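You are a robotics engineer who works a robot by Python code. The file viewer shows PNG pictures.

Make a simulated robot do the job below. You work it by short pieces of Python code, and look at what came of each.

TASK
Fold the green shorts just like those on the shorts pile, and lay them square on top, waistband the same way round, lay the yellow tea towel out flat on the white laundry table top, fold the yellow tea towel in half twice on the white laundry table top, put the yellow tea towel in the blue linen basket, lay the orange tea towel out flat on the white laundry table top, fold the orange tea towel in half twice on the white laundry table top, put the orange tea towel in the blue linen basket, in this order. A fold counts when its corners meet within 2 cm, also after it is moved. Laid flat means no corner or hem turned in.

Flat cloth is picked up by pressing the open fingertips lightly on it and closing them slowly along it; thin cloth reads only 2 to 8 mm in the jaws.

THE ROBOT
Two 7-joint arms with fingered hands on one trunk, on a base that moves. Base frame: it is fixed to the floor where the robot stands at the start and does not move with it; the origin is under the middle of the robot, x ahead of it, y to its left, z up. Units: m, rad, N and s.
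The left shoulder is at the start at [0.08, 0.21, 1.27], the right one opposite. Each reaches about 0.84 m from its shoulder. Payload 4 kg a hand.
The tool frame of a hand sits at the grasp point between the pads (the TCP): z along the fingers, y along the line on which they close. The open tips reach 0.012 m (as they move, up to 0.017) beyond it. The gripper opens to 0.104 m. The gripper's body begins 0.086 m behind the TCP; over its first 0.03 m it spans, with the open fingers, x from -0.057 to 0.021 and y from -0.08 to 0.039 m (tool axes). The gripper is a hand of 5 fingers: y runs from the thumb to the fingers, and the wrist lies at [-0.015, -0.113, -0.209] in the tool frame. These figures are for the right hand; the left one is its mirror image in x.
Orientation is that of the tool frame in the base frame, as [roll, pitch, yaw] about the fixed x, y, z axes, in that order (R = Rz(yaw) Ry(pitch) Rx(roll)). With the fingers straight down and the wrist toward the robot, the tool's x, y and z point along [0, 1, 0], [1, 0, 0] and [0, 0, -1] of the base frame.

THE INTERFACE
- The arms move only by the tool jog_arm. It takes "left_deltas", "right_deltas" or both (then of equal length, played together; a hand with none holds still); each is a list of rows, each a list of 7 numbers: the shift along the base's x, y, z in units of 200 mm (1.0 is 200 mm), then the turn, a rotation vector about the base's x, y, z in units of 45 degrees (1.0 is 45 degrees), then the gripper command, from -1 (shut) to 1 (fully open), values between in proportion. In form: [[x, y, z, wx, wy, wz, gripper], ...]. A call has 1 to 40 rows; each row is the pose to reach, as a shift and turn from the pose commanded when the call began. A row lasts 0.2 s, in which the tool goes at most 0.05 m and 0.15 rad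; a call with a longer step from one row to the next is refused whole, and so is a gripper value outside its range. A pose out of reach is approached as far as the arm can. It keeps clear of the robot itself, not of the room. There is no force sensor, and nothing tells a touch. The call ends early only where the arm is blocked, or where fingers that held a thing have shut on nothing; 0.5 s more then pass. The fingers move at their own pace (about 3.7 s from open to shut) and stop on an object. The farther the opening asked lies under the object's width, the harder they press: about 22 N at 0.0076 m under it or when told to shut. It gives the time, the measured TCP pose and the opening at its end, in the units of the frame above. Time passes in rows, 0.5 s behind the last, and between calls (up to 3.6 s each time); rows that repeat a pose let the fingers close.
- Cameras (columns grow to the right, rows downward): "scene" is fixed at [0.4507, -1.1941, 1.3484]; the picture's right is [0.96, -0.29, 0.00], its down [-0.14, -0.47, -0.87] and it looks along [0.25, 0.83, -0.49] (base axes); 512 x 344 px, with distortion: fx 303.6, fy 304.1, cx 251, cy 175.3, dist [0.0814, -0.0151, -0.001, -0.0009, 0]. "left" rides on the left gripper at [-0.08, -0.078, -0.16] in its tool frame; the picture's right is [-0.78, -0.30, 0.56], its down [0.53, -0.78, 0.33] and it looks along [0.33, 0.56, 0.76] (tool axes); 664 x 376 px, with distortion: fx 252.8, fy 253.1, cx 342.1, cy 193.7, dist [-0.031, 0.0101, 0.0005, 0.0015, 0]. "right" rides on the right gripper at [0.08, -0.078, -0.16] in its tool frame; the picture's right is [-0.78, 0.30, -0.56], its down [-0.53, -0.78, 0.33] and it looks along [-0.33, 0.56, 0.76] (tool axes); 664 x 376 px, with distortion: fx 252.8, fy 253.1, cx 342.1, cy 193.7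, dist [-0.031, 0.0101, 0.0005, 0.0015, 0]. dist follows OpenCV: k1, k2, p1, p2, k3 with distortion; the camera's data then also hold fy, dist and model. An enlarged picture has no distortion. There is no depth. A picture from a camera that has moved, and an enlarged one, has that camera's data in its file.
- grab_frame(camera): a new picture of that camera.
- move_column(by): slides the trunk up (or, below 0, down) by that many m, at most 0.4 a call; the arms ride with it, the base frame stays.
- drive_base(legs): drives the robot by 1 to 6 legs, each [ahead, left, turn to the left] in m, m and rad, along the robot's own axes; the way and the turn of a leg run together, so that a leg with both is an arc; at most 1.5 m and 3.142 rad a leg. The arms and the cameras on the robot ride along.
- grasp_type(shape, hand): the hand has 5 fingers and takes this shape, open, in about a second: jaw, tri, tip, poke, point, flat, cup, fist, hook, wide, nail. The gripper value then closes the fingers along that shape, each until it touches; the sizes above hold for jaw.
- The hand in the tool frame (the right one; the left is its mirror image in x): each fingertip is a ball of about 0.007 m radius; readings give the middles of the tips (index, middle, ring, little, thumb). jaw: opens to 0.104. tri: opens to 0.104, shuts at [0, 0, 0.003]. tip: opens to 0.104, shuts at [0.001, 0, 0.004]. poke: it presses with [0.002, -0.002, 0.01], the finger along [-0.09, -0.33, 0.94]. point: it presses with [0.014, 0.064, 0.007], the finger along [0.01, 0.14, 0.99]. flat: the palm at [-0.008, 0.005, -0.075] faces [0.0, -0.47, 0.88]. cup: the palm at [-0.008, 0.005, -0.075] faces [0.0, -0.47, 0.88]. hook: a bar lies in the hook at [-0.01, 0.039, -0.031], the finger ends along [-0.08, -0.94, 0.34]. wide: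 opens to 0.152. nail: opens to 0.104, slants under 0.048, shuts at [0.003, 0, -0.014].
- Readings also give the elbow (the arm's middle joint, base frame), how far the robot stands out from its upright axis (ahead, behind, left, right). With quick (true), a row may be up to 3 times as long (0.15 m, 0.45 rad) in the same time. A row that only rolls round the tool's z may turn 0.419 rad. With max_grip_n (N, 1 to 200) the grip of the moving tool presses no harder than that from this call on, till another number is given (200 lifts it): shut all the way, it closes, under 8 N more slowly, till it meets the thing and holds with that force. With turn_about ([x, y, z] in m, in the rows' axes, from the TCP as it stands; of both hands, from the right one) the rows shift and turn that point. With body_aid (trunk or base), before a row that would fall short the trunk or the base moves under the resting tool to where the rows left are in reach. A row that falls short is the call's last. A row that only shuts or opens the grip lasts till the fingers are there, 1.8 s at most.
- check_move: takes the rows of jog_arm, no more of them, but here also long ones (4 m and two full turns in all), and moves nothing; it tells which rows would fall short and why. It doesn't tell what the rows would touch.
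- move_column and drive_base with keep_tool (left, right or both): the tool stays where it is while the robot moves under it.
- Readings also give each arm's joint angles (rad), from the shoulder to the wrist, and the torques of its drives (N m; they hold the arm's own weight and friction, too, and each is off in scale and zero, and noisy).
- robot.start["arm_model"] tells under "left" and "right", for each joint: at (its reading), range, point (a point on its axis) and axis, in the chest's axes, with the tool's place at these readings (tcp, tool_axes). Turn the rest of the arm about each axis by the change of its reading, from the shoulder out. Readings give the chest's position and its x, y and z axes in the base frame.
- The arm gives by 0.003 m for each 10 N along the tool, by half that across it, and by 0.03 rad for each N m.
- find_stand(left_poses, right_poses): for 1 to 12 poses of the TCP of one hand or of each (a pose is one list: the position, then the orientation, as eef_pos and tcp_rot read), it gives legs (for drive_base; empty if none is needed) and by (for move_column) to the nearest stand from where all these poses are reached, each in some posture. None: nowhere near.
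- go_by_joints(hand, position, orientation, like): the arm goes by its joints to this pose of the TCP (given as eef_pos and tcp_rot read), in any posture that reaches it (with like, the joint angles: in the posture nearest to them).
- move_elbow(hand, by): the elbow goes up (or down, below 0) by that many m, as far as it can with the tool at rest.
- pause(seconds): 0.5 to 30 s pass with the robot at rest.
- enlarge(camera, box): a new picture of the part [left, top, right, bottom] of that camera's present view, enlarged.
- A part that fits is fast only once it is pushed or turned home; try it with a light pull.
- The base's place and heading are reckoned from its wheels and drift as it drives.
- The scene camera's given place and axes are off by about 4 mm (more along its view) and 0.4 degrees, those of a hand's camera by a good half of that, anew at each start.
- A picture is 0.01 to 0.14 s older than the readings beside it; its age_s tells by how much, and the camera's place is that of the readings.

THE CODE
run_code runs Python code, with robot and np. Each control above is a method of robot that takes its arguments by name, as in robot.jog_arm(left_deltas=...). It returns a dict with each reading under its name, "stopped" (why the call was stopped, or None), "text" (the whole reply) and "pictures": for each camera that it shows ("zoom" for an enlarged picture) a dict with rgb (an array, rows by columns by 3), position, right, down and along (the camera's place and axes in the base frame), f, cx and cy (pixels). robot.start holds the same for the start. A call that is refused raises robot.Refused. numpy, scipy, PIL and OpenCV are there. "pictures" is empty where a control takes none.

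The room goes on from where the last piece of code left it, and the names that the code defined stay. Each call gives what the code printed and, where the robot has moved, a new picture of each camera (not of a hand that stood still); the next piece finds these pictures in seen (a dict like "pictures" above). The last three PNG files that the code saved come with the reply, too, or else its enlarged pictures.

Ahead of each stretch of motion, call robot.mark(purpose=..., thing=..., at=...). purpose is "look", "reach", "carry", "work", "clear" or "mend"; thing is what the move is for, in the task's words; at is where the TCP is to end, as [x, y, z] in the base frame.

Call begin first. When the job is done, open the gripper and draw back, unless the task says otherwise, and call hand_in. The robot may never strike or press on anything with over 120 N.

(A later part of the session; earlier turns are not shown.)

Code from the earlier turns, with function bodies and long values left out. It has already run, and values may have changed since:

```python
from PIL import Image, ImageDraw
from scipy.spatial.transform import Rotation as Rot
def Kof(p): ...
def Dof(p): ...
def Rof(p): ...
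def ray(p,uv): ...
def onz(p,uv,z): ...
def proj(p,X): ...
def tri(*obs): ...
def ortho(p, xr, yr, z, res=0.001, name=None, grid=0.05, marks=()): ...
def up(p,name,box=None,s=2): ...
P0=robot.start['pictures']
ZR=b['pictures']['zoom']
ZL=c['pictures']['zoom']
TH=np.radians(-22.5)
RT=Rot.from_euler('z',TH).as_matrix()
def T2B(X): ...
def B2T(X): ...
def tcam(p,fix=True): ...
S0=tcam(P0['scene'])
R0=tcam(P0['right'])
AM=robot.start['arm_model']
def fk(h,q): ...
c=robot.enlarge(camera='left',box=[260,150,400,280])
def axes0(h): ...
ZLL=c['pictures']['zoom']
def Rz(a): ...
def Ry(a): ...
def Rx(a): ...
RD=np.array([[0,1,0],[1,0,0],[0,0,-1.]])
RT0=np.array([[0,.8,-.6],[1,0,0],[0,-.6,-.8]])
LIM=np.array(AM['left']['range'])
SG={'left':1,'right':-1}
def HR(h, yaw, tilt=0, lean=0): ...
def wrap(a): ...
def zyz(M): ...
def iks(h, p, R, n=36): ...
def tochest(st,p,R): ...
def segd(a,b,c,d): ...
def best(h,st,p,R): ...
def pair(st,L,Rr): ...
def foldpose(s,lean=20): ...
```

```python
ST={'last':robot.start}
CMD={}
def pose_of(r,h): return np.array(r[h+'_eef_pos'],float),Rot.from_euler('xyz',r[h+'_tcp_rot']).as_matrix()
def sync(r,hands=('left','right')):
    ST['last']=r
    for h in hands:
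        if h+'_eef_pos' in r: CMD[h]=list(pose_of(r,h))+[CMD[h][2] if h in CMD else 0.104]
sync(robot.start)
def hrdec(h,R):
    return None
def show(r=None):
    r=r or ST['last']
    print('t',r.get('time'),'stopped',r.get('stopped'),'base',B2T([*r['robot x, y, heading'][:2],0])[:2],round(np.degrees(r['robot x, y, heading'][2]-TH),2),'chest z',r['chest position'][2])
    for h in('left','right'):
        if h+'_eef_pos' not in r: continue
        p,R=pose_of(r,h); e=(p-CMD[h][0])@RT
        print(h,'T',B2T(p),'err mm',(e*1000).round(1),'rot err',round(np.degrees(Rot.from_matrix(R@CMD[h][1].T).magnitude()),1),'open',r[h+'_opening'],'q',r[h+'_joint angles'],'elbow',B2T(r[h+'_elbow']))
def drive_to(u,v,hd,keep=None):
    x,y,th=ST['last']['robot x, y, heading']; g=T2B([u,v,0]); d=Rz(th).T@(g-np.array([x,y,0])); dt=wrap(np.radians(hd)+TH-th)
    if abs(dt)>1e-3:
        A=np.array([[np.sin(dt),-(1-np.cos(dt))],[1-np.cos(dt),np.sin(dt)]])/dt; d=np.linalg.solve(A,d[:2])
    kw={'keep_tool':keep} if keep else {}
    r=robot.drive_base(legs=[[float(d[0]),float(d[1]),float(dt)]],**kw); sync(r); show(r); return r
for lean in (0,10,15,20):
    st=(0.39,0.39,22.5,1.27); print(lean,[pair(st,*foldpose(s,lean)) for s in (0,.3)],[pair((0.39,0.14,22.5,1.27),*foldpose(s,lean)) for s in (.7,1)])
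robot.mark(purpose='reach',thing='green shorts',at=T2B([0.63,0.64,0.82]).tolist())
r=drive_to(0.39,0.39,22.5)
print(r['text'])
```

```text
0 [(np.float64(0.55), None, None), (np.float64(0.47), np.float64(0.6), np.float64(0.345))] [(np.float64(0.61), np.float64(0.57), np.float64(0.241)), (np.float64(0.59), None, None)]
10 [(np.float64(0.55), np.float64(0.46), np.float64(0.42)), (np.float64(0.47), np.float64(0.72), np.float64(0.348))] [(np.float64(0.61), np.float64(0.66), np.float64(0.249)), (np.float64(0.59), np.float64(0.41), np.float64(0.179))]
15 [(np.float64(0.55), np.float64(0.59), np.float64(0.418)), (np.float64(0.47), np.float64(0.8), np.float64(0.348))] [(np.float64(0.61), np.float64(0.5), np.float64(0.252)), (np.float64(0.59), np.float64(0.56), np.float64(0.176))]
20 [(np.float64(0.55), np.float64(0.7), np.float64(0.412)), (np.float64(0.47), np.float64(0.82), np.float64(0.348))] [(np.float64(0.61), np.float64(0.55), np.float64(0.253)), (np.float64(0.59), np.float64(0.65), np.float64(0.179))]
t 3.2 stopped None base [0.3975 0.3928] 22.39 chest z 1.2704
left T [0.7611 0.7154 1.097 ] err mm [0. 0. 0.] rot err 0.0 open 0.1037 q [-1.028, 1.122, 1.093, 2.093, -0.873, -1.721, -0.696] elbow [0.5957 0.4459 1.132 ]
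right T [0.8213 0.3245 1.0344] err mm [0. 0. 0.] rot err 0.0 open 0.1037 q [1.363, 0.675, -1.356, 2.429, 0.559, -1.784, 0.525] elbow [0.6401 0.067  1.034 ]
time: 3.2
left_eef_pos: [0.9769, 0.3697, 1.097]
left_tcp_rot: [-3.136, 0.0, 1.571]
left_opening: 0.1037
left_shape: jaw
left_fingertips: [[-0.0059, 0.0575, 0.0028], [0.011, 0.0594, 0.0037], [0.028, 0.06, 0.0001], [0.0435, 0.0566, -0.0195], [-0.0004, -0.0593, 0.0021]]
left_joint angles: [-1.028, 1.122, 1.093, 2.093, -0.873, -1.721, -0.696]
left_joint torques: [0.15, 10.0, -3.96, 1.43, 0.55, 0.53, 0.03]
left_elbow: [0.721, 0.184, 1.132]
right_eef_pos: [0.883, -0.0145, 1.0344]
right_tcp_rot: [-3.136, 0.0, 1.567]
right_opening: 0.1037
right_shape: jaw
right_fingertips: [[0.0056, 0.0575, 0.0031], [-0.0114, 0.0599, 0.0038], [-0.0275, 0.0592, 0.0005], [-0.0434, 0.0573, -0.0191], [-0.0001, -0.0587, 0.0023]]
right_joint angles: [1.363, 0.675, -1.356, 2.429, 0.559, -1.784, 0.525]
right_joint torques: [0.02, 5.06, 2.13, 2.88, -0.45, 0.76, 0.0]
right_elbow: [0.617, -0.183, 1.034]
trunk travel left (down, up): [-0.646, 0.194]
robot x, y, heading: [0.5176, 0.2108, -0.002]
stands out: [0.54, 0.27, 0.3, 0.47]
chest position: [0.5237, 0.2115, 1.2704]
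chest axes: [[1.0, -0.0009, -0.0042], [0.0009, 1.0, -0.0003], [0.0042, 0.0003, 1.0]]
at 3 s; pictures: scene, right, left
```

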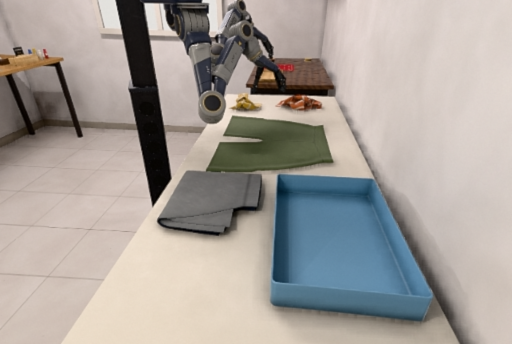

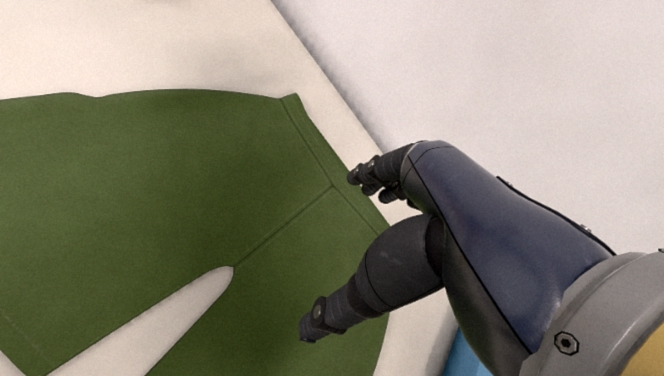

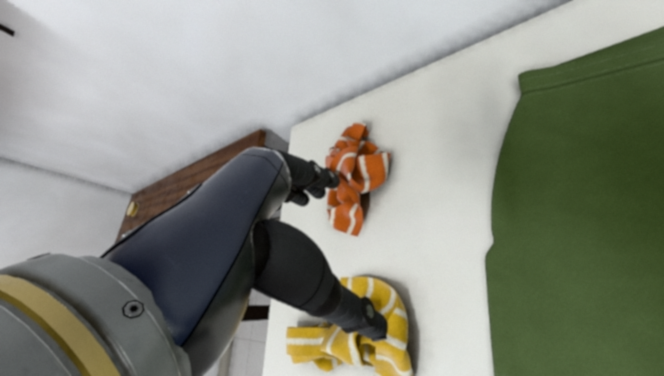

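```python
P1=dict(seen); L1=tcam(P1['left']); R1=tcam(P1['right'])
zr=tcam(robot.enlarge(camera='right',box=[170,70,400,200])['pictures']['zoom'])
ortho(R1,(0.5,1.25),(0.0,0.8),0.81,res=0.001,name='a.png')
ortho(L1,(0.5,1.25),(0.4,1.2),0.81,res=0.001,name='b.png')
print('crotch',tri((R1,(232,267)),(tcam(ZL),(211,155)),(tcam(ZR),(303,31))))
print('seamtop',tri((R1,(333,186)),(tcam(ZL),(198,42)),(tcam(ZR),(425,18))))
print('waist L',tri((R1,(296,93)),(L1,(519,74))))
print('notch L',tri((R1,(100,97)),(L1,(493,242))))
up(P1['left'],'c.png',box=(260,100,440,376),s=3)
```

```text
crotch (array([0.8025, 0.3467, 0.7986]), [0.0013, 0.004, 0.0031])
seamtop (array([1.0321, 0.3452, 0.8069]), [0.0037, 0.0066, 0.0038])
waist L (array([1.0949, 0.5389, 0.8172]), [0.0034, 0.0034])
notch L (array([0.8075, 0.6341, 0.8075]), [0.0028, 0.0028])
at 3 s; pictures: a.png, b.png, c.png
```

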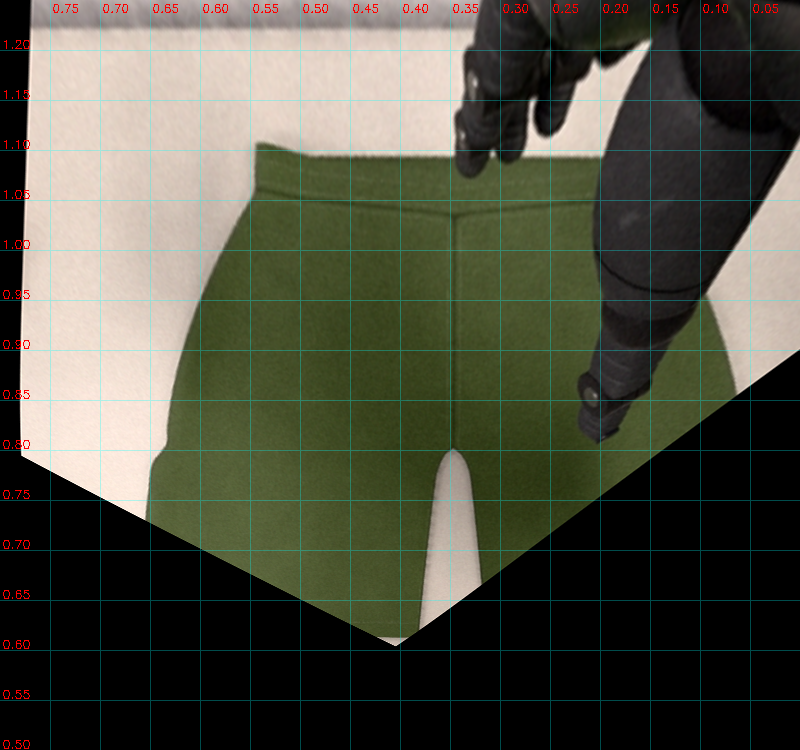

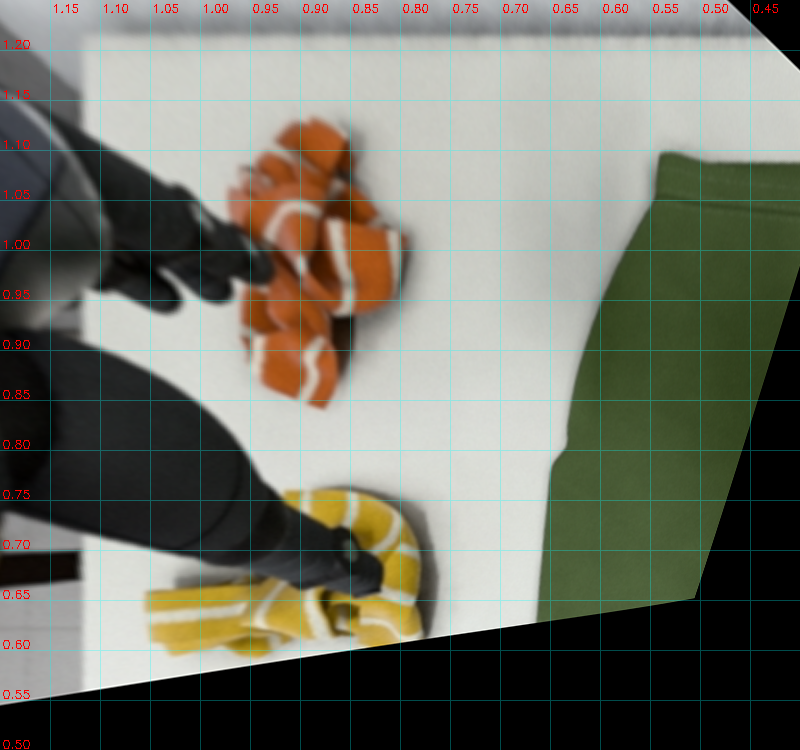

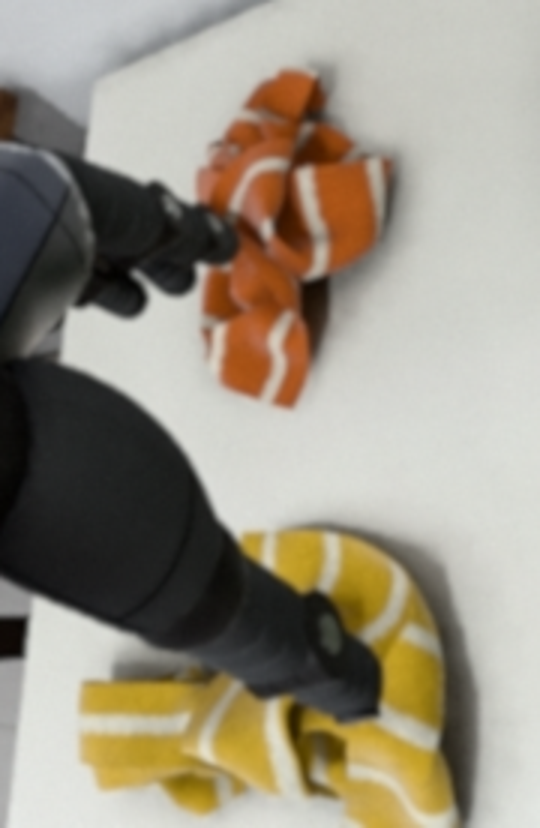

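```python
from scipy.spatial.transform import Slerp
def cur(h): return B2T(CMD[h][0]),RT.T@CMD[h][1],CMD[h][2]
def plan(L=None,R=None,step=0.035,astep=0.12,nmin=1):
    # L,R: lists of (pos,Rmat,opening[,rows]) in the table frame; None entries keep the value
    W={h:w for h,w in(('left',L),('right',R)) if w is not None}
    n=len(next(iter(W.values()))); st={h:cur(h) for h in W}; out={h:[] for h in W}
    for i in range(n):
        tg={}; k=nmin
        for h in W:
            w=W[h][i]; p=st[h][0] if w[0] is None else np.array(w[0],float); M=st[h][1] if w[1] is None else w[1]; g=st[h][2] if w[2] is None else w[2]
            tg[h]=(p,M,g)
            k=max(k,int(np.ceil(np.linalg.norm(p-st[h][0])/step-1e-6)),int(np.ceil(Rot.from_matrix(M@st[h][1].T).magnitude()/astep-1e-6)),w[3] if len(w)>3 else 1)
        for h in W:
            rv=Rot.from_matrix(tg[h][1]@st[h][1].T).as_rotvec()
            for j in range(1,k+1):
                s=j/k; out[h].append((st[h][0]+(tg[h][0]-st[h][0])*s,Rot.from_rotvec(rv*s).as_matrix()@st[h][1],st[h][2]+(tg[h][2]-st[h][2])*s))
            st[h]=tg[h]
    return out
def rows(h,seq):
    p0,R0_=CMD[h][0],CMD[h][1]; o=[]
    for p,M,g in seq:
        o.append([*((T2B(p)-p0)/0.2),*(Rot.from_matrix(RT@M@R0_.T).as_rotvec()/(np.pi/4)),float(np.clip(g/0.104*2-1,-1,1))])
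    return [[round(float(x),5) for x in r] for r in o]
def check(pl):
    n=len(next(iter(pl.values()))); idx=np.unique(np.linspace(0,n-1,min(n,40)).round().astype(int))
    r=robot.check_move(**{h+'_deltas':rows(h,[s[i] for i in idx]) for h,s in pl.items()}); print(n,'rows:',r['text'][:900]); return r
def run(pl,quiet=False,**kw):
    n=len(next(iter(pl.values())))
    for a in range(0,n,40):
        r=robot.jog_arm(**{h+'_deltas':rows(h,s[a:a+40]) for h,s in pl.items()},**kw)
        ST['last']=r
        if r['stopped']:
            print('STOPPED',r['stopped']); 
            for h,s in pl.items(): CMD[h][2]=s[a:a+40][-1][2]
            sync(r,tuple(pl)); break
        for h,s in pl.items():
            p,M,g=s[a:a+40][-1]; CMD[h]=[T2B(p),RT@M,g]
    if not quiet: show(r)
    return r
def stand():
    r=ST['last']; c=B2T(r['chest position']); return (c[0],c[1],np.degrees(r['robot x, y, heading'][2]-TH),c[2])
def sols(h,p,M,st=None,n=24):
    st=st or stand(); pc,Rc=tochest(st,p,M)
    for m,q,e,w in iks(h,pc,Rc,n): print('  m %.2f'%m,q.round(2),'elbow',e.round(2))
print('L');sols('left',[0.64,0.655,0.9],HR('left',-90))
print('R');sols('right',[1.06,0.53,0.9],HR('right',90,0,15))
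pl=plan(L=[([0.64,0.655,0.90],HR('left',-90),0.06)],R=[([1.06,0.53,0.90],HR('right',90,0,15),0.06)])
r=check(pl); print(r.keys())
```

```text
L
  m 0.11 [-0.47  1.77  2.45  1.8   1.52  1.32 -0.03] elbow [0.33 0.07 0.07]
  m 0.29 [-0.62  1.62  2.27  1.8   1.68  1.52 -0.02] elbow [0.31 0.02 0.03]
  m 0.28 [-0.74  1.46  2.11  1.8   1.84  1.72  0.01] elbow [ 0.29 -0.   -0.02]
  m 0.09 [-0.83  1.27  1.97  1.8   2.03  1.91  0.09] elbow [ 0.26 -0.02 -0.08]
  m 0.13 [ 1.18  0.47 -1.34  1.8   1.16 -1.87 -1.45] elbow [ 0.11  0.34 -0.27]
  m 0.13 [ 1.18  0.47 -1.34  1.8  -1.98  1.87  1.69] elbow [ 0.11  0.34 -0.27]
  m 0.33 [ 1.23  0.67 -1.55  1.8   1.33 -1.68 -1.39] elbow [ 0.12  0.39 -0.23]
  m 0.33 [ 1.23  0.67 -1.55  1.8  -1.81  1.68  1.75] elbow [ 0.12  0.39 -0.23]
  m 0.53 [ 1.21  0.88 -1.7   1.8   1.5  -1.48 -1.36] elbow [ 0.14  0.43 -0.19]
  m 0.53 [ 1.21  0.88 -1.7   1.8  -1.65  1.48  1.79] elbow [ 0.14  0.43 -0.19]
  m 0.70 [ 1.16  1.08 -1.84  1.8   1.66 -1.27 -1.36] elbow [ 0.17  0.46 -0.14]
  m 0.70 [ 1.16  1.08 -1.84  1.8  -1.48  1.27  1.78] elbow [ 0.17  0.46 -0.14]
  m 0.60 [ 1.09  1.27 -1.97  1.8   1.84 -1.07 -1.4 ] elbow [ 0.19  0.48 -0.08]
  m 0.60 [ 1.09  1.27 -1.97  1.8  -1.3   1.07  1.75] elbow [ 0.19  0.48 -0.08]
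  m 0.45 [ 1.    1.46 -2.11  1.8   2.05 -0.88 -1.49] elbow [ 0.23  0.47 -0.02]
  m 0.45 [ 1.    1.46 -2.11  1.8  -1.09  0.88  1.65] elbow [ 0.23  0.47 -0.02]
  m 0.29 [ 0.88  1.62 -2.27  1.8   2.33 -0.71 -1.65] elbow [0.26 0.45 0.03]
  m 0.29 [ 0.88  1.62 -2.27  1.8  -0.81  0.71  1.49] elbow [0.26 0.45 0.03]
  m 0.11 [ 0.73  1.77 -2.45  1.8   2.72 -0.59 -1.93] elbow [0.29 0.41 0.07]
  m 0.11 [ 0.73  1.77 -2.45  1.8  -0.42  0.59  1.21] elbow [0.29 0.41 0.07]
R
  m 0.16 [ 0.31  1.57 -2.4   0.87 -0.2   0.45  1.63] elbow [ 0.36 -0.32  0.01]
  m 0.35 [ 0.39  1.49 -2.17  0.87  2.51 -0.5  -1.29] elbow [ 0.35 -0.34 -0.01]
  m 0.40 [ 0.39  1.49 -2.17  0.87 -0.63  0.5   1.85] elbow [ 0.35 -0.34 -0.01]
  m 0.63 [ 0.44  1.39 -1.94  0.87  2.14 -0.58 -1.14] elbow [ 0.34 -0.35 -0.05]
  m 0.63 [ 0.44  1.39 -1.94  0.87 -1.    0.58  2.  ] elbow [ 0.34 -0.35 -0.05]
  m 0.83 [ 0.47  1.28 -1.71  0.87  1.84 -0.68 -1.07] elbow [ 0.33 -0.36 -0.08]
  m 0.83 [ 0.47  1.28 -1.71  0.87 -1.3   0.68  2.07] elbow [ 0.33 -0.36 -0.08]
  m 0.83 [ 0.47  1.17 -1.47  0.87  1.59 -0.79 -1.04] elbow [ 0.31 -0.35 -0.12]
  m 0.83 [ 0.47  1.17 -1.47  0.87 -1.55  0.79  2.1 ] elbow [ 0.31 -0.35 -0.12]
  m 0.83 [ 0.44  1.07 -1.22  0.87  1.36 -0.9  -1.06] elbow [ 0.3  -0.34 -0.15]
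  m 0.83 [ 0.44  1.07 -1.22  0.87 -1.78  0.9   2.08] elbow [ 0.3  -0.34 -0.15]
  m 0.83 [ 0.38  0.97 -0.95  0.87  1.15 -1.   -1.1 ] elbow [ 0.3  -0.31 -0.18]
  m 0.83 [ 0.38  0.97 -0.95  0.87 -1.99  1.    2.04] elbow [ 0.3  -0.31 -0.18]
  m 0.83 [ 0.29  0.89 -0.66  0.87  0.94 -1.1  -1.16] elbow [ 0.29 -0.28 -0.2 ]
  m 0.66 [ 0.29  0.89 -0.66  0.87 -2.2   1.1   1.98] elbow [ 0.29 -0.28 -0.2 ]
  m 0.83 [ 0.16  0.84 -0.34  0.87  0.74 -1.18 -1.24] elbow [ 0.28 -0.25 -0.21]
  m 0.46 [ 0.16  0.84 -0.34  0.87 -2.4   1.18  1.9 ] elbow [ 0.28 -0.25 -0.21]
  m 0.76 [ 0.01  0.82 -0.    0.87  0.53 -1.24 -1.34] elbow [ 0.28 -0.21 -0.22]
  m 0.25 [ 0.01  0.82 -0.    0.87 -2.61  1.24  1.8 ] elbow [ 0.28 -0.21 -0.22]
  m 0.72 [-0.14  0.84  0.34  0.87  0.33 -1.29 -1.44] elbow [ 0.29 -0.18 -0.21]
  m 0.05 [-0.14  0.84  0.34  0.87 -2.82  1.29  1.7 ] elbow [ 0.29 -0.18 -0.21]
  m 0.69 [-0.26  0.89  0.66  0.87  0.12 -1.31 -1.55] elbow [ 0.29 -0.14 -0.2 ]
  m 0.69 [-0.36  0.97  0.95  0.87 -0.09 -1.32 -1.67] elbow [ 0.3  -0.11 -0.18]
  m 0.71 [-0.42  1.07  1.22  0.87 -0.3  -1.29 -1.78] elbow [ 0.31 -0.09 -0.15]
  m 0.02 [-0.42  1.07  1.22  0.87  2.84  1.29  1.36] elbow [ 0.31 -0.09 -0.15]
  m 0.76 [-0.44  1.17  1.47  0.87 -0.51 -1.25 -1.88] elbow [ 0.32 -0.07 -0.12]
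  m 0.23 [-0.44  1.17  1.47  0.87  2.64  1.25  1.26] elbow [ 0.32 -0.07 -0.12]
  m 0.82 [-0.44  1.28  1.71  0.87 -0.71 -1.19 -1.98] elbow [ 0.33 -0.07 -0.08]
  m 0.43 [-0.44  1.28  1.71  0.87  2.43  1.19  1.16] elbow [ 0.33 -0.07 -0.08]
  m 0.63 [-0.41  1.39  1.94  0.87 -0.91 -1.11 -2.06] elbow [ 0.34 -0.07 -0.05]
  m 0.63 [-0.41  1.39  1.94  0.87  2.23  1.11  1.08] elbow [ 0.34 -0.07 -0.05]
  m 0.40 [-0.36  1.49  2.17  0.87 -1.12 -1.01 -2.13] elbow [ 0.35 -0.09 -0.01]
  m 0.40 [-0.36  1.49  2.17  0.87  2.02  1.01  1.01] elbow [ 0.35 -0.09 -0.01]
  m 0.16 [-0.29  1.57  2.4   0.87 -1.33 -0.91 -2.18] elbow [ 0.36 -0.11  0.01]
  m 0.16 [-0.29  1.57  2.4   0.87  1.81  0.91  0.97] elbow [ 0.36 -0.11  0.01]
17 rows: every row is in reach
left fingertips at the last pose, as now bent (base frame): [[0.812, 0.309, 0.898], [0.827, 0.301, 0.897], [0.843, 0.294, 0.901], [0.858, 0.291, 0.92], [0.862, 0.414, 0.899]]
right fingertips at the last pose, as now bent (base frame): [[1.197, 0.139, 0.896], [1.213, 0.134, 0.9], [1.227, 0.128, 0.908], [1.236, 0.122, 0.93], [1.158, 0.029, 0.899]]
dict_keys(['stopped', 'text', 'every row is in reach', 'left fingertips at the last pose, as now bent (base frame)', 'right fingertips at the last pose, as now bent (base frame)', 'pictures'])
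at 3 s; pictures: scene
```

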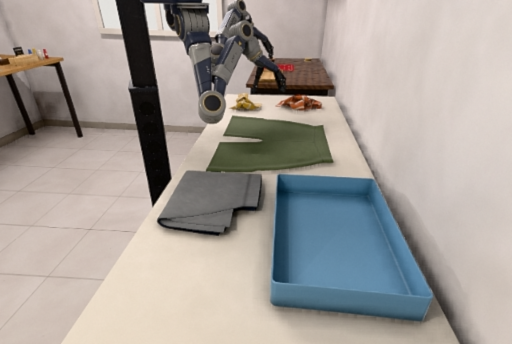

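```python
def chest2T():
    r=ST['last']; return B2T(r['chest position']), RT.T@np.array(r['chest axes']).T
def jpath(h,q1):
    q0=np.array(ST['last'][h+'_joint angles']); c,A=chest2T()
    for s in np.linspace(0,1,6):
        p,R,pts=fk(h,q0+(np.array(q1)-q0)*s); print(round(s,1),'tcp',c+A@p,'wrist',c+A@pts[5],'elbow',c+A@pts[3])
jpath('left',[1.16,1.08,-1.84,1.8,1.66,-1.27,-1.36])
```

```text
0.0 tcp [0.7584 0.7158 1.0973] wrist [0.6487 0.6867 1.307 ] elbow [0.5974 0.448  1.1316]
0.2 tcp [0.8439 0.7616 1.2954] wrist [0.6379 0.6905 1.392 ] elbow [0.6481 0.5594 1.1217]
0.4 tcp [0.8804 0.7002 1.3757] wrist [0.6486 0.6627 1.417 ] elbow [0.6451 0.6834 1.1171]
0.6 tcp [0.9012 0.647  1.258 ] wrist [0.6889 0.6551 1.3663] elbow [0.5885 0.7927 1.1185]
0.8 tcp [0.8229 0.6621 1.0444] wrist [0.7105 0.7007 1.2511] elbow [0.4926 0.8648 1.1248]
1.0 tcp [0.6381 0.6564 0.8972] wrist [0.6546 0.7693 1.1066] elbow [0.3796 0.8879 1.1329]
at 3 s; pictures: none, as the robot has not moved
```

```python
def goj(h,p,M,like=None):
    kw={'like':[float(x) for x in like]} if like is not None else {}
    r=robot.go_by_joints(hand=h,position=T2B(p).tolist(),orientation=Rot.from_matrix(RT@M).as_euler('xyz').tolist(),**kw); sync(r,(h,)); show(r); return r
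robot.mark(purpose='reach',thing='green shorts',at=T2B([0.645,0.655,0.90]).tolist())
try:
    r=goj('left',[0.645,0.655,0.90],HR('left',-90),[1.16,1.08,-1.84,1.8,1.66,-1.27,-1.36])
    robot.mark(purpose='reach',thing='green shorts',at=T2B([1.06,0.53,0.88]).tolist())
    r=run(plan(L=[([0.645,0.655,0.87],HR('left',-90),0.06)],R=[([1.06,0.53,0.87],HR('right',90,0,15),0.06)]))
    print(r['left_fingertips'],r['right_fingertips'])
except robot.Refused as e: print('refused',e)
```

```text
t 8.6 stopped None base [0.3973 0.3876] 22.44 chest z 1.2707
left T [0.6458 0.6548 0.8995] err mm [0. 0. 0.] rot err 0.0 open 0.1037 q [1.147, 1.044, -1.794, 1.782, 1.635, -1.307, -1.358] elbow [0.3804 0.8795 1.124 ]
right T [0.8201 0.3235 1.0346] err mm [-1.2 -1.   0.2] rot err 0.1 open 0.1037 q [1.36, 0.675, -1.356, 2.423, 0.557, -1.78, 0.524] elbow [0.6401 0.067  1.034 ]
t 11.3 stopped None base [0.3973 0.3876] 22.44 chest z 1.2707
left T [0.6446 0.6553 0.8705] err mm [-0.4  0.3  0.5] rot err 0.2 open 0.0612 q [1.162, 0.993, -1.848, 1.73, 1.59, -1.274, -1.412] elbow [0.3767 0.8726 1.111 ]
right T [1.0583 0.529  0.8702] err mm [-1.7 -1.   0.2] rot err 0.1 open 0.06 q [0.419, 1.018, -1.201, 0.81, 1.361, -0.853, -1.126] elbow [0.8031 0.2039 1.107 ]
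[[-0.0059, 0.037, 0.0038], [0.0103, 0.0374, 0.0048], [0.0264, 0.0384, -0.0009], [0.0431, 0.0389, -0.0126], [0.0, -0.0376, 0.0026]] [[0.006, 0.0369, 0.0039], [-0.0105, 0.0373, 0.0043], [-0.0263, 0.0382, -0.0005], [-0.0425, 0.0385, -0.0122], [-0.0001, -0.0385, 0.0028]]
at 11 s; pictures: scene, right, left
```

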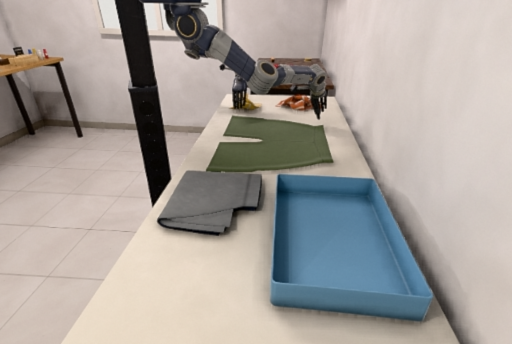

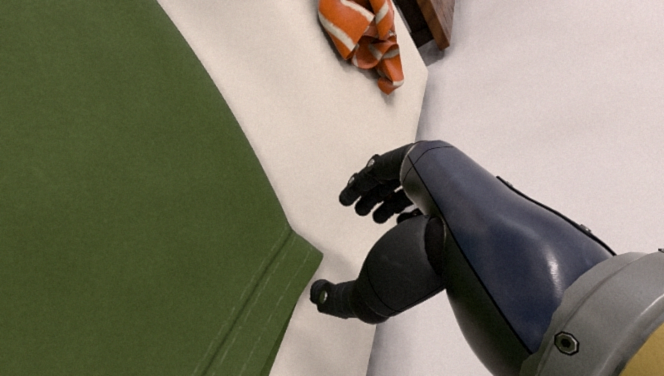

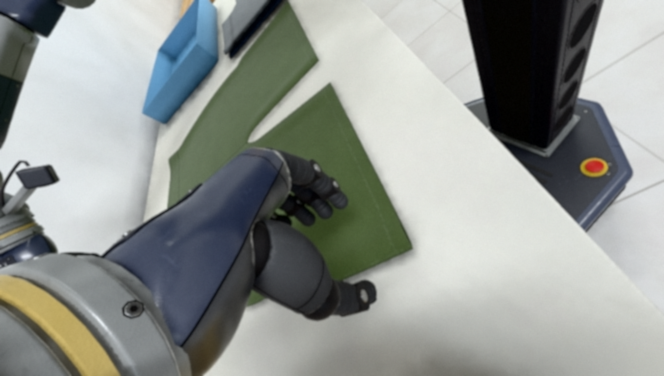

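```python
P2=dict(seen); L2=tcam(P2['left']); R2=tcam(P2['right'])
print('waist L',tri((R1,(296,93)),(R2,(323,254))),tri((L1,(519,74)),(R2,(323,254))))
print('waist L base',tri((R1,(282,97)),(R2,(290,228))))
print('hem R inner',tri((L2,(318,61)),(R1,(150,373))))
print('hem L inner',tri((L2,(331,83)),(R1,(33,376))))
print('crotch',tri((L2,(249,141)),(R1,(232,267))))
for z in (0.80,0.805,0.81,0.815): print(z,onz(L2,(412,248),z),onz(L2,(331,83),z),onz(L2,(318,61),z),onz(R2,(323,254),z))
ortho(L2,(0.45,0.95),(0.0,0.85),0.808,res=0.001,name='a.png')
zl=robot.enlarge(camera='left',box=[290,170,450,330])['pictures']['zoom']
zr=robot.enlarge(camera='right',box=[230,170,400,330])['pictures']['zoom']
Image.fromarray(zl['rgb']).save('b.png');Image.fromarray(zr['rgb']).save('c.png')
```

```text
waist L (array([1.0683, 0.5248, 0.8478]), [0.0006, 0.0006]) (array([1.0942, 0.5394, 0.8145]), [0.001, 0.001])
waist L base (array([1.0225, 0.5208, 0.86  ]), [0.0014, 0.0014])
hem R inner (array([0.6434, 0.3085, 0.796 ]), [0.0255, 0.0255])
hem L inner (array([0.6145, 0.3877, 0.8058]), [0.0003, 0.0003])
crotch (array([0.8023, 0.3472, 0.8041]), [0.0003, 0.0003])
0.8 [0.6188 0.662  0.8   ] [0.6161 0.379  0.8   ] [0.6187 0.3035 0.8   ] [1.1075 0.5466 0.8   ]
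0.805 [0.6176 0.6636 0.805 ] [0.615  0.3867 0.805 ] [0.6175 0.3128 0.805 ] [1.1034 0.5442 0.805 ]
0.81 [0.6164 0.6651 0.81  ] [0.6138 0.3944 0.81  ] [0.6163 0.3222 0.81  ] [1.0993 0.5419 0.81  ]
0.815 [0.6152 0.6667 0.815 ] [0.6127 0.4021 0.815 ] [0.6151 0.3315 0.815 ] [1.0951 0.5395 0.815 ]
at 11 s; pictures: a.png, b.png, c.png
```

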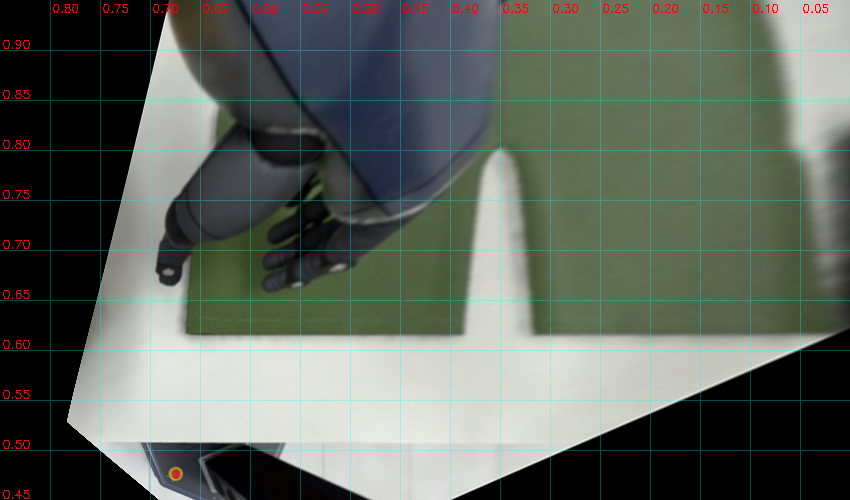

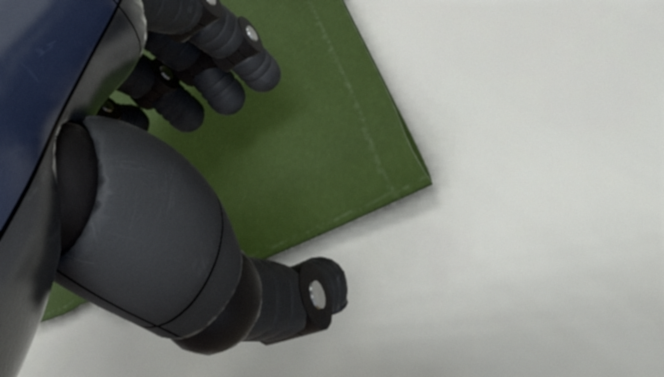

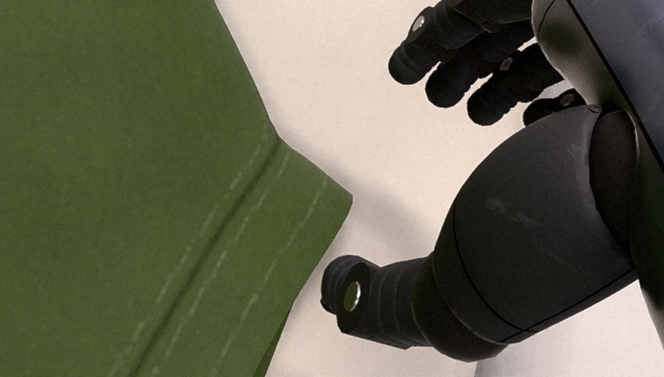

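```python
def tips(h,r=None):
    r=r or ST['last']; p,R=pose_of(r,h); return B2T(p+np.array(r[h+'_fingertips'])@R.T)
def tq(r=None):
    r=r or ST['last']
    for h in('left','right'): print('  ',h,'tq',r[h+'_joint torques'],'tips z',(tips(h,r)[:,2]-0.007).round(4),'local',np.array(r[h+'_fingertips'])[[0,1,4],1:].ravel())
ML=HR('left',-90,4); MR=HR('right',90,0,15)
robot.mark(purpose='reach',thing='green shorts',at=T2B([0.64,0.638,0.812]).tolist())
tq()
r=run(plan(L=[([0.64,0.638,0.835],ML,0.06),([0.64,0.638,0.818],ML,0.06,2)],R=[([1.066,0.519,0.835],MR,0.06),([1.066,0.519,0.818],MR,0.06,2)])); tq()
r=run(plan(L=[([0.64,0.638,0.812],ML,0.06,2)],R=[([1.066,0.519,0.812],MR,0.06,2)])); tq()
```

```text
left tq [0.41, 8.64, 3.74, 3.83, 0.77, 0.01, 0.01] tips z [0.8596 0.8587 0.8644 0.8761 0.861 ] local [ 0.037   0.0038  0.0374  0.0048 -0.0376  0.0026]
   right tq [-0.68, 14.6, 3.74, 3.75, 0.57, 0.63, -0.05] tips z [0.8579 0.8618 0.8706 0.8861 0.8605] local [ 0.0369  0.0039  0.0373  0.0043 -0.0385  0.0028]
t 12.9 stopped None base [0.3973 0.3876] 22.44 chest z 1.2696
left T [0.6394 0.6381 0.8179] err mm [-0.6  0.1 -0.1] rot err 0.1 open 0.0612 q [1.18, 0.881, -1.936, 1.595, 1.59, -1.208, -1.559] elbow [0.3727 0.8536 1.084 ]
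right T [1.0645 0.5179 0.8181] err mm [-1.5 -1.1  0.1] rot err 0.2 open 0.0603 q [0.361, 0.972, -1.176, 0.628, 1.463, -0.782, -1.323] elbow [0.7961 0.2183 1.095 ]
   left tq [0.28, 7.63, 3.83, 3.86, 0.84, -0.15, 0.0] tips z [0.8098 0.8088 0.8145 0.8263 0.8056] local [ 0.037   0.0038  0.0374  0.0048 -0.0376  0.0026]
   right tq [-0.13, 14.68, 2.92, 4.16, 0.54, 0.54, 0.02] tips z [0.8058 0.8096 0.8183 0.8338 0.8084] local [ 0.0369  0.0039  0.0373  0.0043 -0.0385  0.0028]
t 13.8 stopped None base [0.3973 0.3876] 22.44 chest z 1.2698
left T [0.6393 0.6379 0.8148] err mm [-0.7 -0.1  2.8] rot err 0.2 open 0.0614 q [1.178, 0.876, -1.939, 1.588, 1.581, -1.203, -1.559] elbow [0.3731 0.8527 1.083 ]
right T [1.0641 0.518  0.8136] err mm [-1.9 -1.   1.6] rot err 0.1 open 0.0603 q [0.351, 0.969, -1.168, 0.607, 1.47, -0.775, -1.34] elbow [0.7949 0.221  1.093 ]
   left tq [-0.01, 7.55, 2.24, 2.88, 0.09, 0.02, -0.01] tips z [0.8065 0.8055 0.8113 0.823  0.8027] local [ 0.037   0.0038  0.0374  0.0048 -0.0376  0.0026]
   right tq [-0.55, 14.48, 2.54, 3.64, 0.53, 0.44, 0.01] tips z [0.8013 0.8051 0.8138 0.8293 0.8039] local [ 0.0369  0.0039  0.0373  0.0043 -0.0385  0.0028]
at 14 s; pictures: scene, right, left
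```

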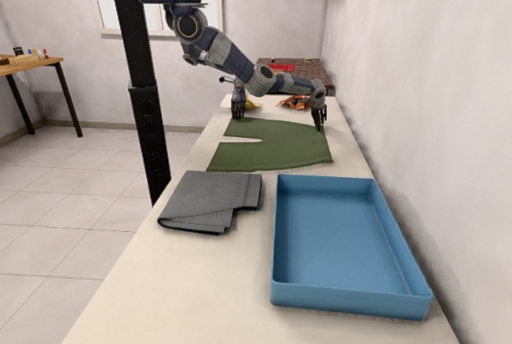

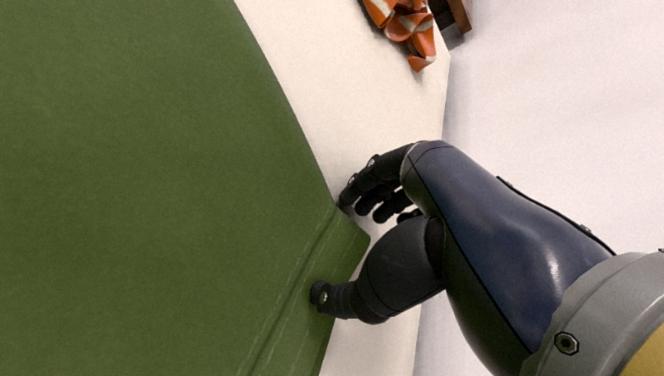

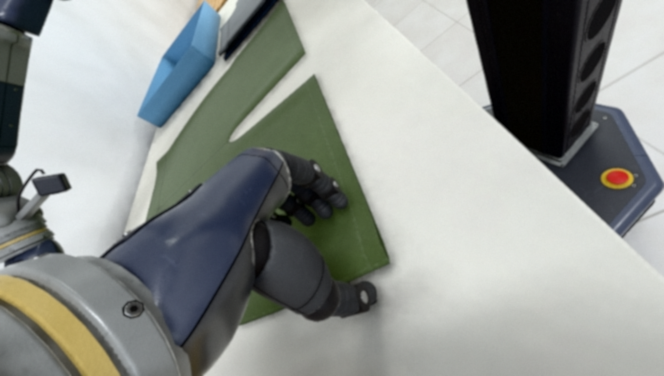

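```python
ZT=0.802
robot.mark(purpose='reach',thing='green shorts',at=T2B([0.64,0.611,0.812]).tolist())
r=run(plan(L=[([0.64,0.617,0.812],ML,0.018,10),([0.64,0.611,0.812],ML,0.0,1),(None,None,0.0,3)],R=[([1.066,0.498,0.812],MR,0.018,10),([1.066,0.492,0.812],MR,0.0,1),(None,None,0.0,3)])); tq()
def zoom(cam,box,name):
    z=robot.enlarge(camera=cam,box=list(box))['pictures']['zoom']; Image.fromarray(z['rgb']).save(name); return tcam(z)
zoom('left',(250,160,450,330),'a.png');zoom('right',(230,160,430,330),'b.png');zoom('scene',(205,90,345,180),'c.png');
```

```text
t 17.1 stopped None base [0.3973 0.3876] 22.44 chest z 1.2697
left T [0.6397 0.6111 0.8133] err mm [-0.3  0.1  1.3] rot err 0.3 open 0.0097 q [1.152, 0.841, -1.957, 1.62, 1.538, -1.168, -1.494] elbow [0.3789 0.8464 1.075 ]
right T [1.0645 0.4915 0.8134] err mm [-1.5 -0.5  1.4] rot err 0.3 open 0.0099 q [0.438, 0.942, -1.171, 0.674, 1.449, -0.806, -1.36] elbow [0.7894 0.2003 1.087 ]
   left tq [0.19, 6.89, 2.7, 3.71, 0.45, -0.05, -0.03] tips z [0.8033 0.8045 0.8059 0.8187 0.8072] local [ 0.013   0.004   0.0132  0.0028  0.0004 -0.0009]
   right tq [0.25, 14.27, 2.84, 3.98, 0.4, 0.53, -0.02] tips z [0.8019 0.807  0.8133 0.829  0.8067] local [ 0.0119  0.0031  0.0113  0.0021 -0.0009 -0.0008]
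at 17 s; pictures: scene, right, left, a.png, b.png, c.png
```

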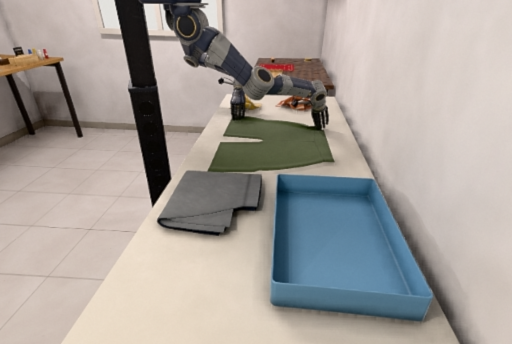

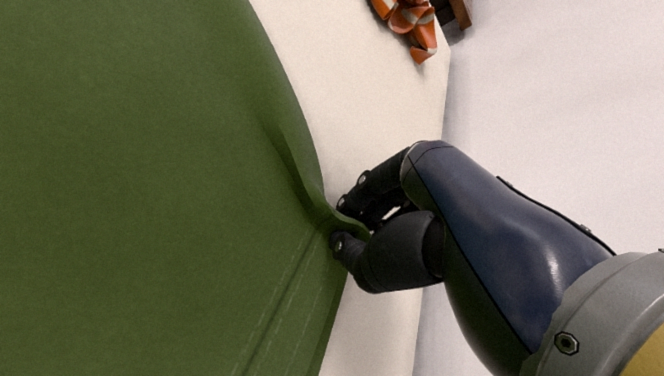

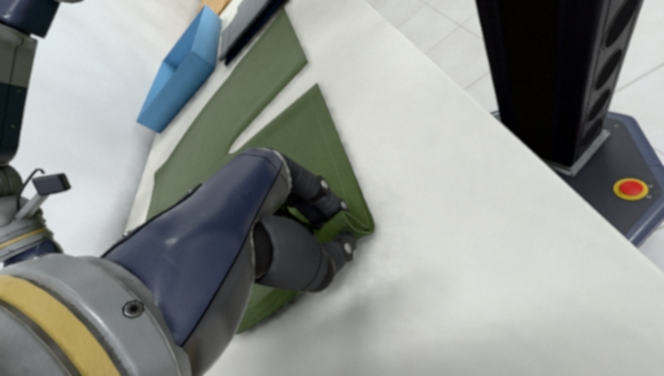

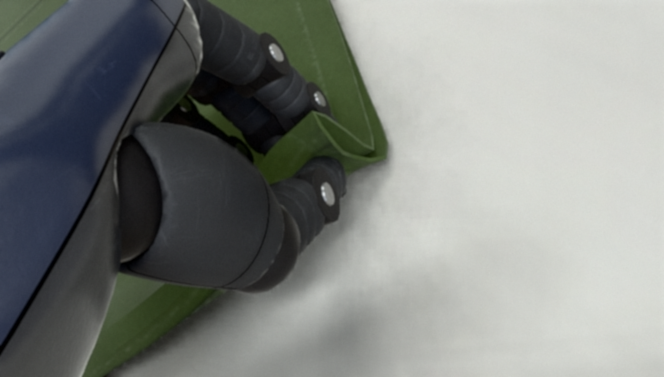

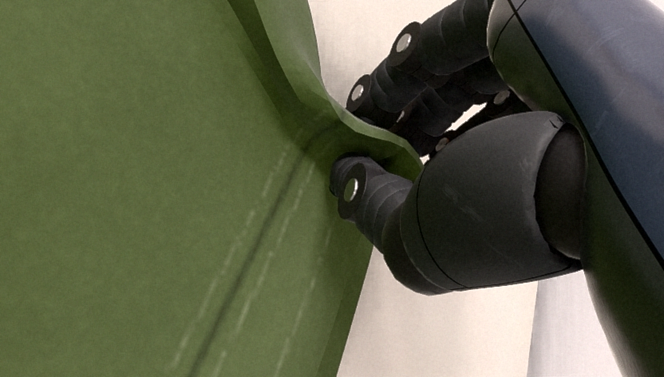

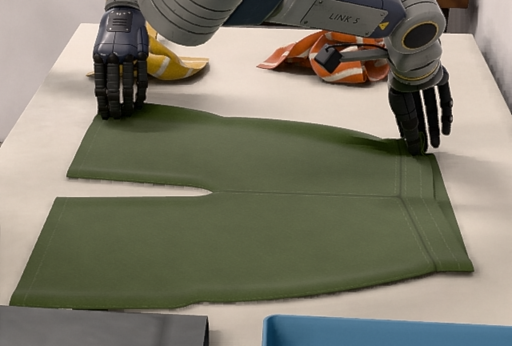

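```python
print('basket far-left rim',tri((S0,(372,179)),(R0,(451,103))))
robot.mark(purpose='work',thing='green shorts',at=T2B([0.64,0.10,0.84]).tolist())
pl=plan(L=[([0.64,0.602,0.87],HR('left',-90,0),0),([0.64,0.557,0.96],HR('left',-90,-8),0),([0.64,0.485,1.025],HR('left',-90,-15),0)],
        R=[([1.066,0.482,0.845],HR('right',90,2,15),0),([1.066,0.462,0.88],HR('right',90,6,15),0),([1.066,0.44,0.905],HR('right',90,10,15),0)],step=0.025)
r=run(pl)
zoom('scene',(195,70,345,180),'c.png');
```

```text
basket far-left rim (array([ 1.1599, -0.0835,  0.8789]), [0.0014, 0.0014])
t 20.8 stopped None base [0.3973 0.3876] 22.44 chest z 1.2708
left T [0.6395 0.4853 1.0256] err mm [-0.5  0.3  0.6] rot err 0.2 open 0.0076 q [0.346, 1.255, -1.436, 2.075, 1.454, -1.461, -0.274] elbow [0.5889 0.823  1.175 ]
right T [1.0646 0.4386 0.906 ] err mm [-1.4 -1.4  1. ] rot err 0.3 open 0.0032 q [0.745, 0.934, -1.124, 0.998, 1.513, -0.984, -1.358] elbow [0.7674 0.1306 1.086 ]
at 21 s; pictures: scene, right, left, c.png
```

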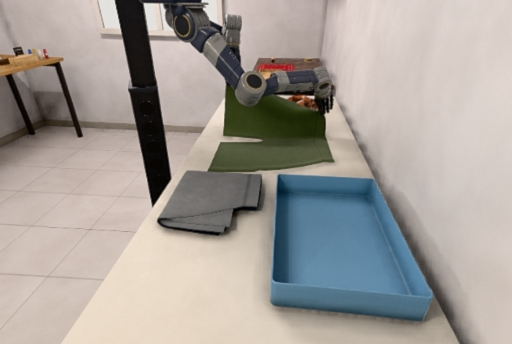

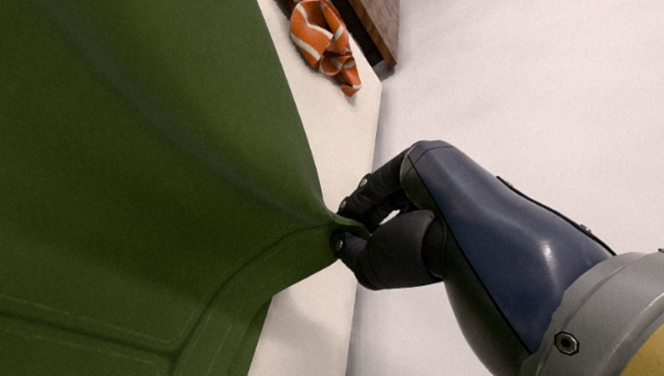

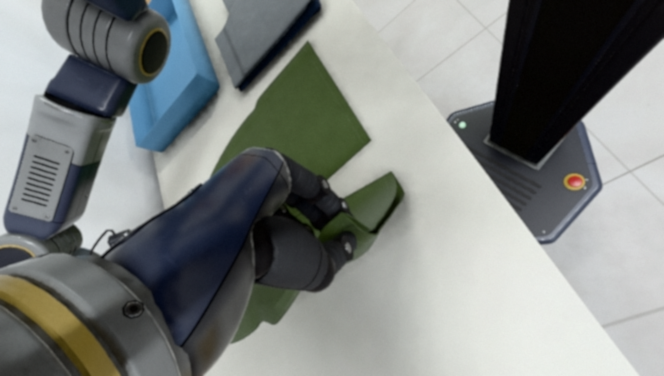

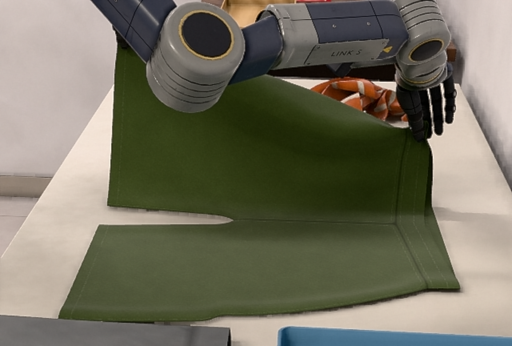

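```python
r=drive_to(0.395,0.175,22.5)
P3=dict(seen)
def cams():
    out={}
    for c in('left','right','scene'): out[c]=tcam(robot.grab_frame(camera=c)['pictures'][c])
    return out
C=cams()
ortho(C['left'],(0.45,1.2),(-0.4,0.5),0.808,res=0.001,name='a.png')
ortho(C['right'],(0.45,1.2),(-0.1,0.7),0.808,res=0.001,name='b.png')
zoom('scene',(195,70,345,180),'c.png');
```

```text
t 23.4 stopped None base [0.3955 0.1783] 22.1 chest z 1.2709
left T [0.6395 0.2683 1.0254] err mm [0. 0. 0.] rot err 0.0 open 0.0076 q [0.344, 1.257, -1.438, 2.073, 1.456, -1.463, -0.274] elbow [0.5897 0.6068 1.175 ]
right T [1.0645 0.2203 0.9054] err mm [0. 0. 0.] rot err 0.0 open 0.0032 q [0.745, 0.934, -1.124, 0.998, 1.513, -0.984, -1.361] elbow [ 0.7664 -0.0863  1.085 ]
at 24 s; pictures: scene, right, left, a.png, b.png, c.png
```

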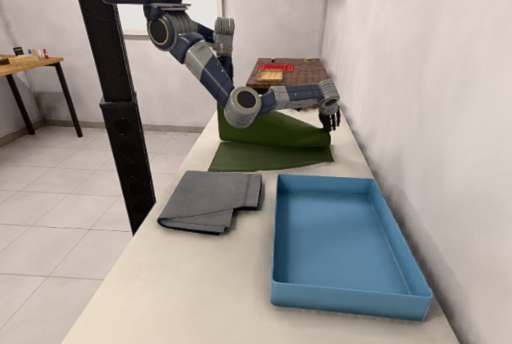

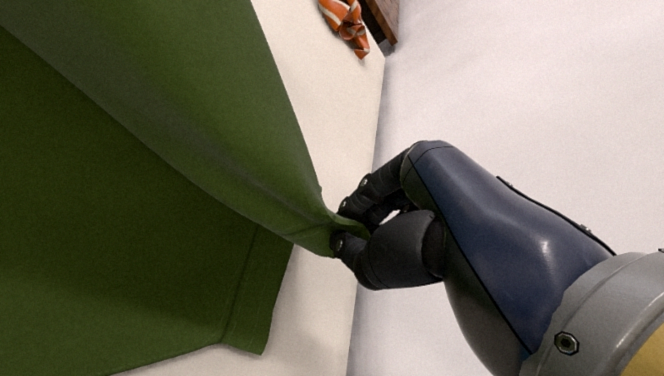

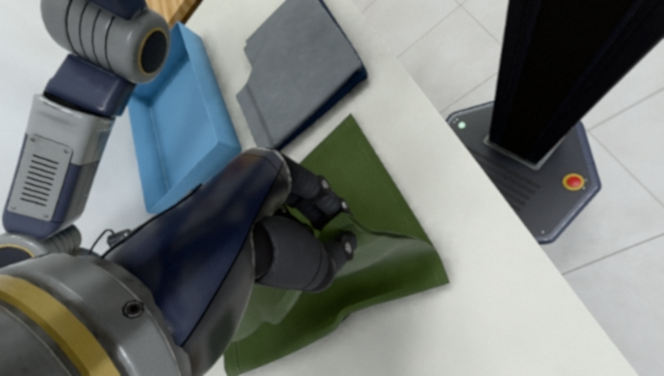

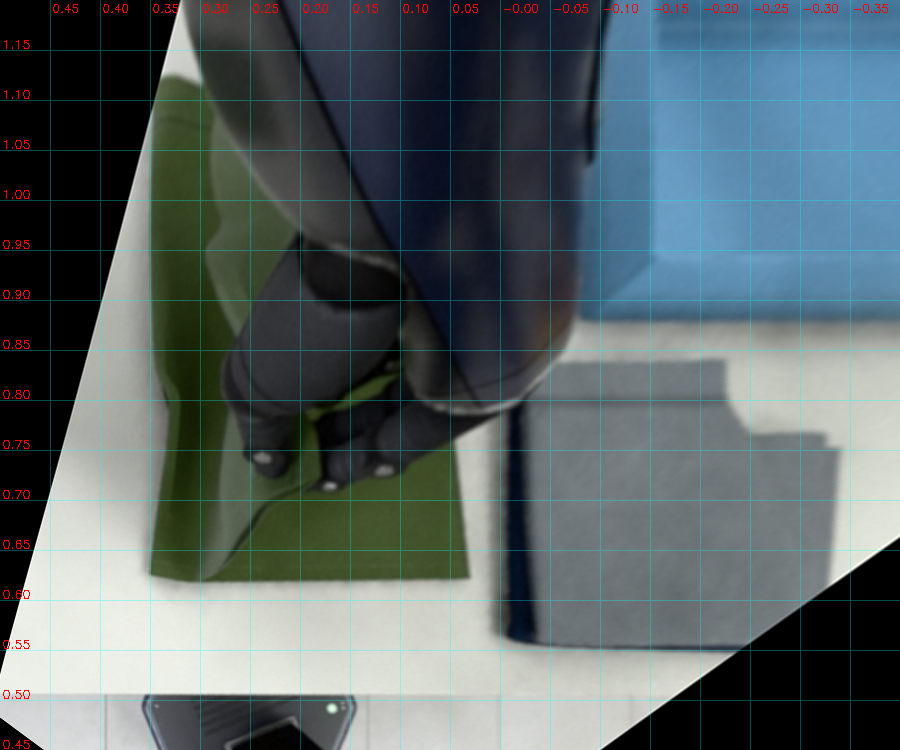

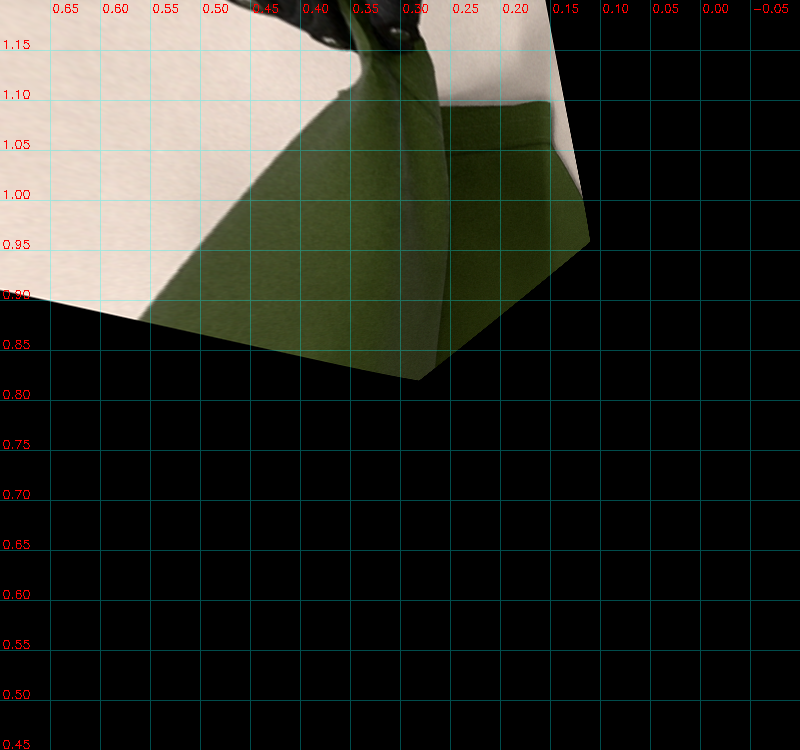

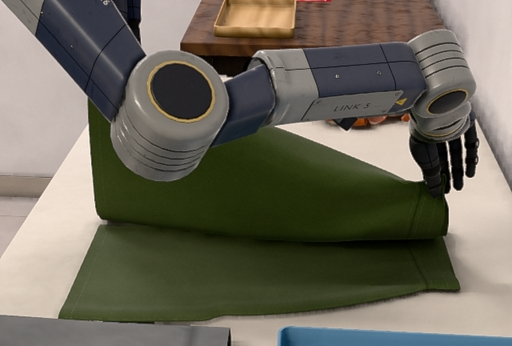

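```python
pl=plan(L=[([0.644,0.19,0.995],HR('left',-90,-22),0),([0.646,0.125,0.92],HR('left',-90,-28),0),([0.646,0.097,0.838],HR('left',-90,-32),0)],
        R=[([1.067,0.212,0.89],HR('right',90,13,15),0),([1.069,0.203,0.865],HR('right',90,16,15),0),([1.069,0.198,0.836],HR('right',90,18,15),0)],step=0.025)
check(pl)
r=run(pl)
C=cams()
zoom('left',(200,100,480,330),'a.png');zoom('right',(180,130,460,360),'b.png');zoom('scene',(195,100,345,190),'c.png');
```

```text
12 rows: every row is in reach
left fingertips at the last pose, as now bent (base frame): [[0.624, -0.164, 0.827], [0.641, -0.169, 0.828], [0.656, -0.173, 0.834], [0.668, -0.187, 0.844], [0.631, -0.157, 0.839]]
right fingertips at the last pose, as now bent (base frame): [[1.065, -0.212, 0.834], [1.076, -0.223, 0.838], [1.087, -0.234, 0.844], [1.098, -0.241, 0.859], [1.061, -0.225, 0.835]]
t 26.8 stopped None base [0.3954 0.1784] 22.1 chest z 1.2707
left T [0.6458 0.0973 0.8377] err mm [-0.2  0.3 -0.3] rot err 0.2 open 0.0076 q [-0.55, 1.087, -1.67, 1.278, 1.129, -1.26, -0.059] elbow [0.6582 0.3787 1.133 ]
right T [1.0684 0.1987 0.8358] err mm [-0.6  0.7 -0.2] rot err 0.1 open 0.003 q [0.702, 0.813, -0.969, 0.721, 1.703, -0.993, -1.794] elbow [ 0.7462 -0.0665  1.056 ]
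at 27 s; pictures: scene, right, left, a.png, b.png, c.png
```

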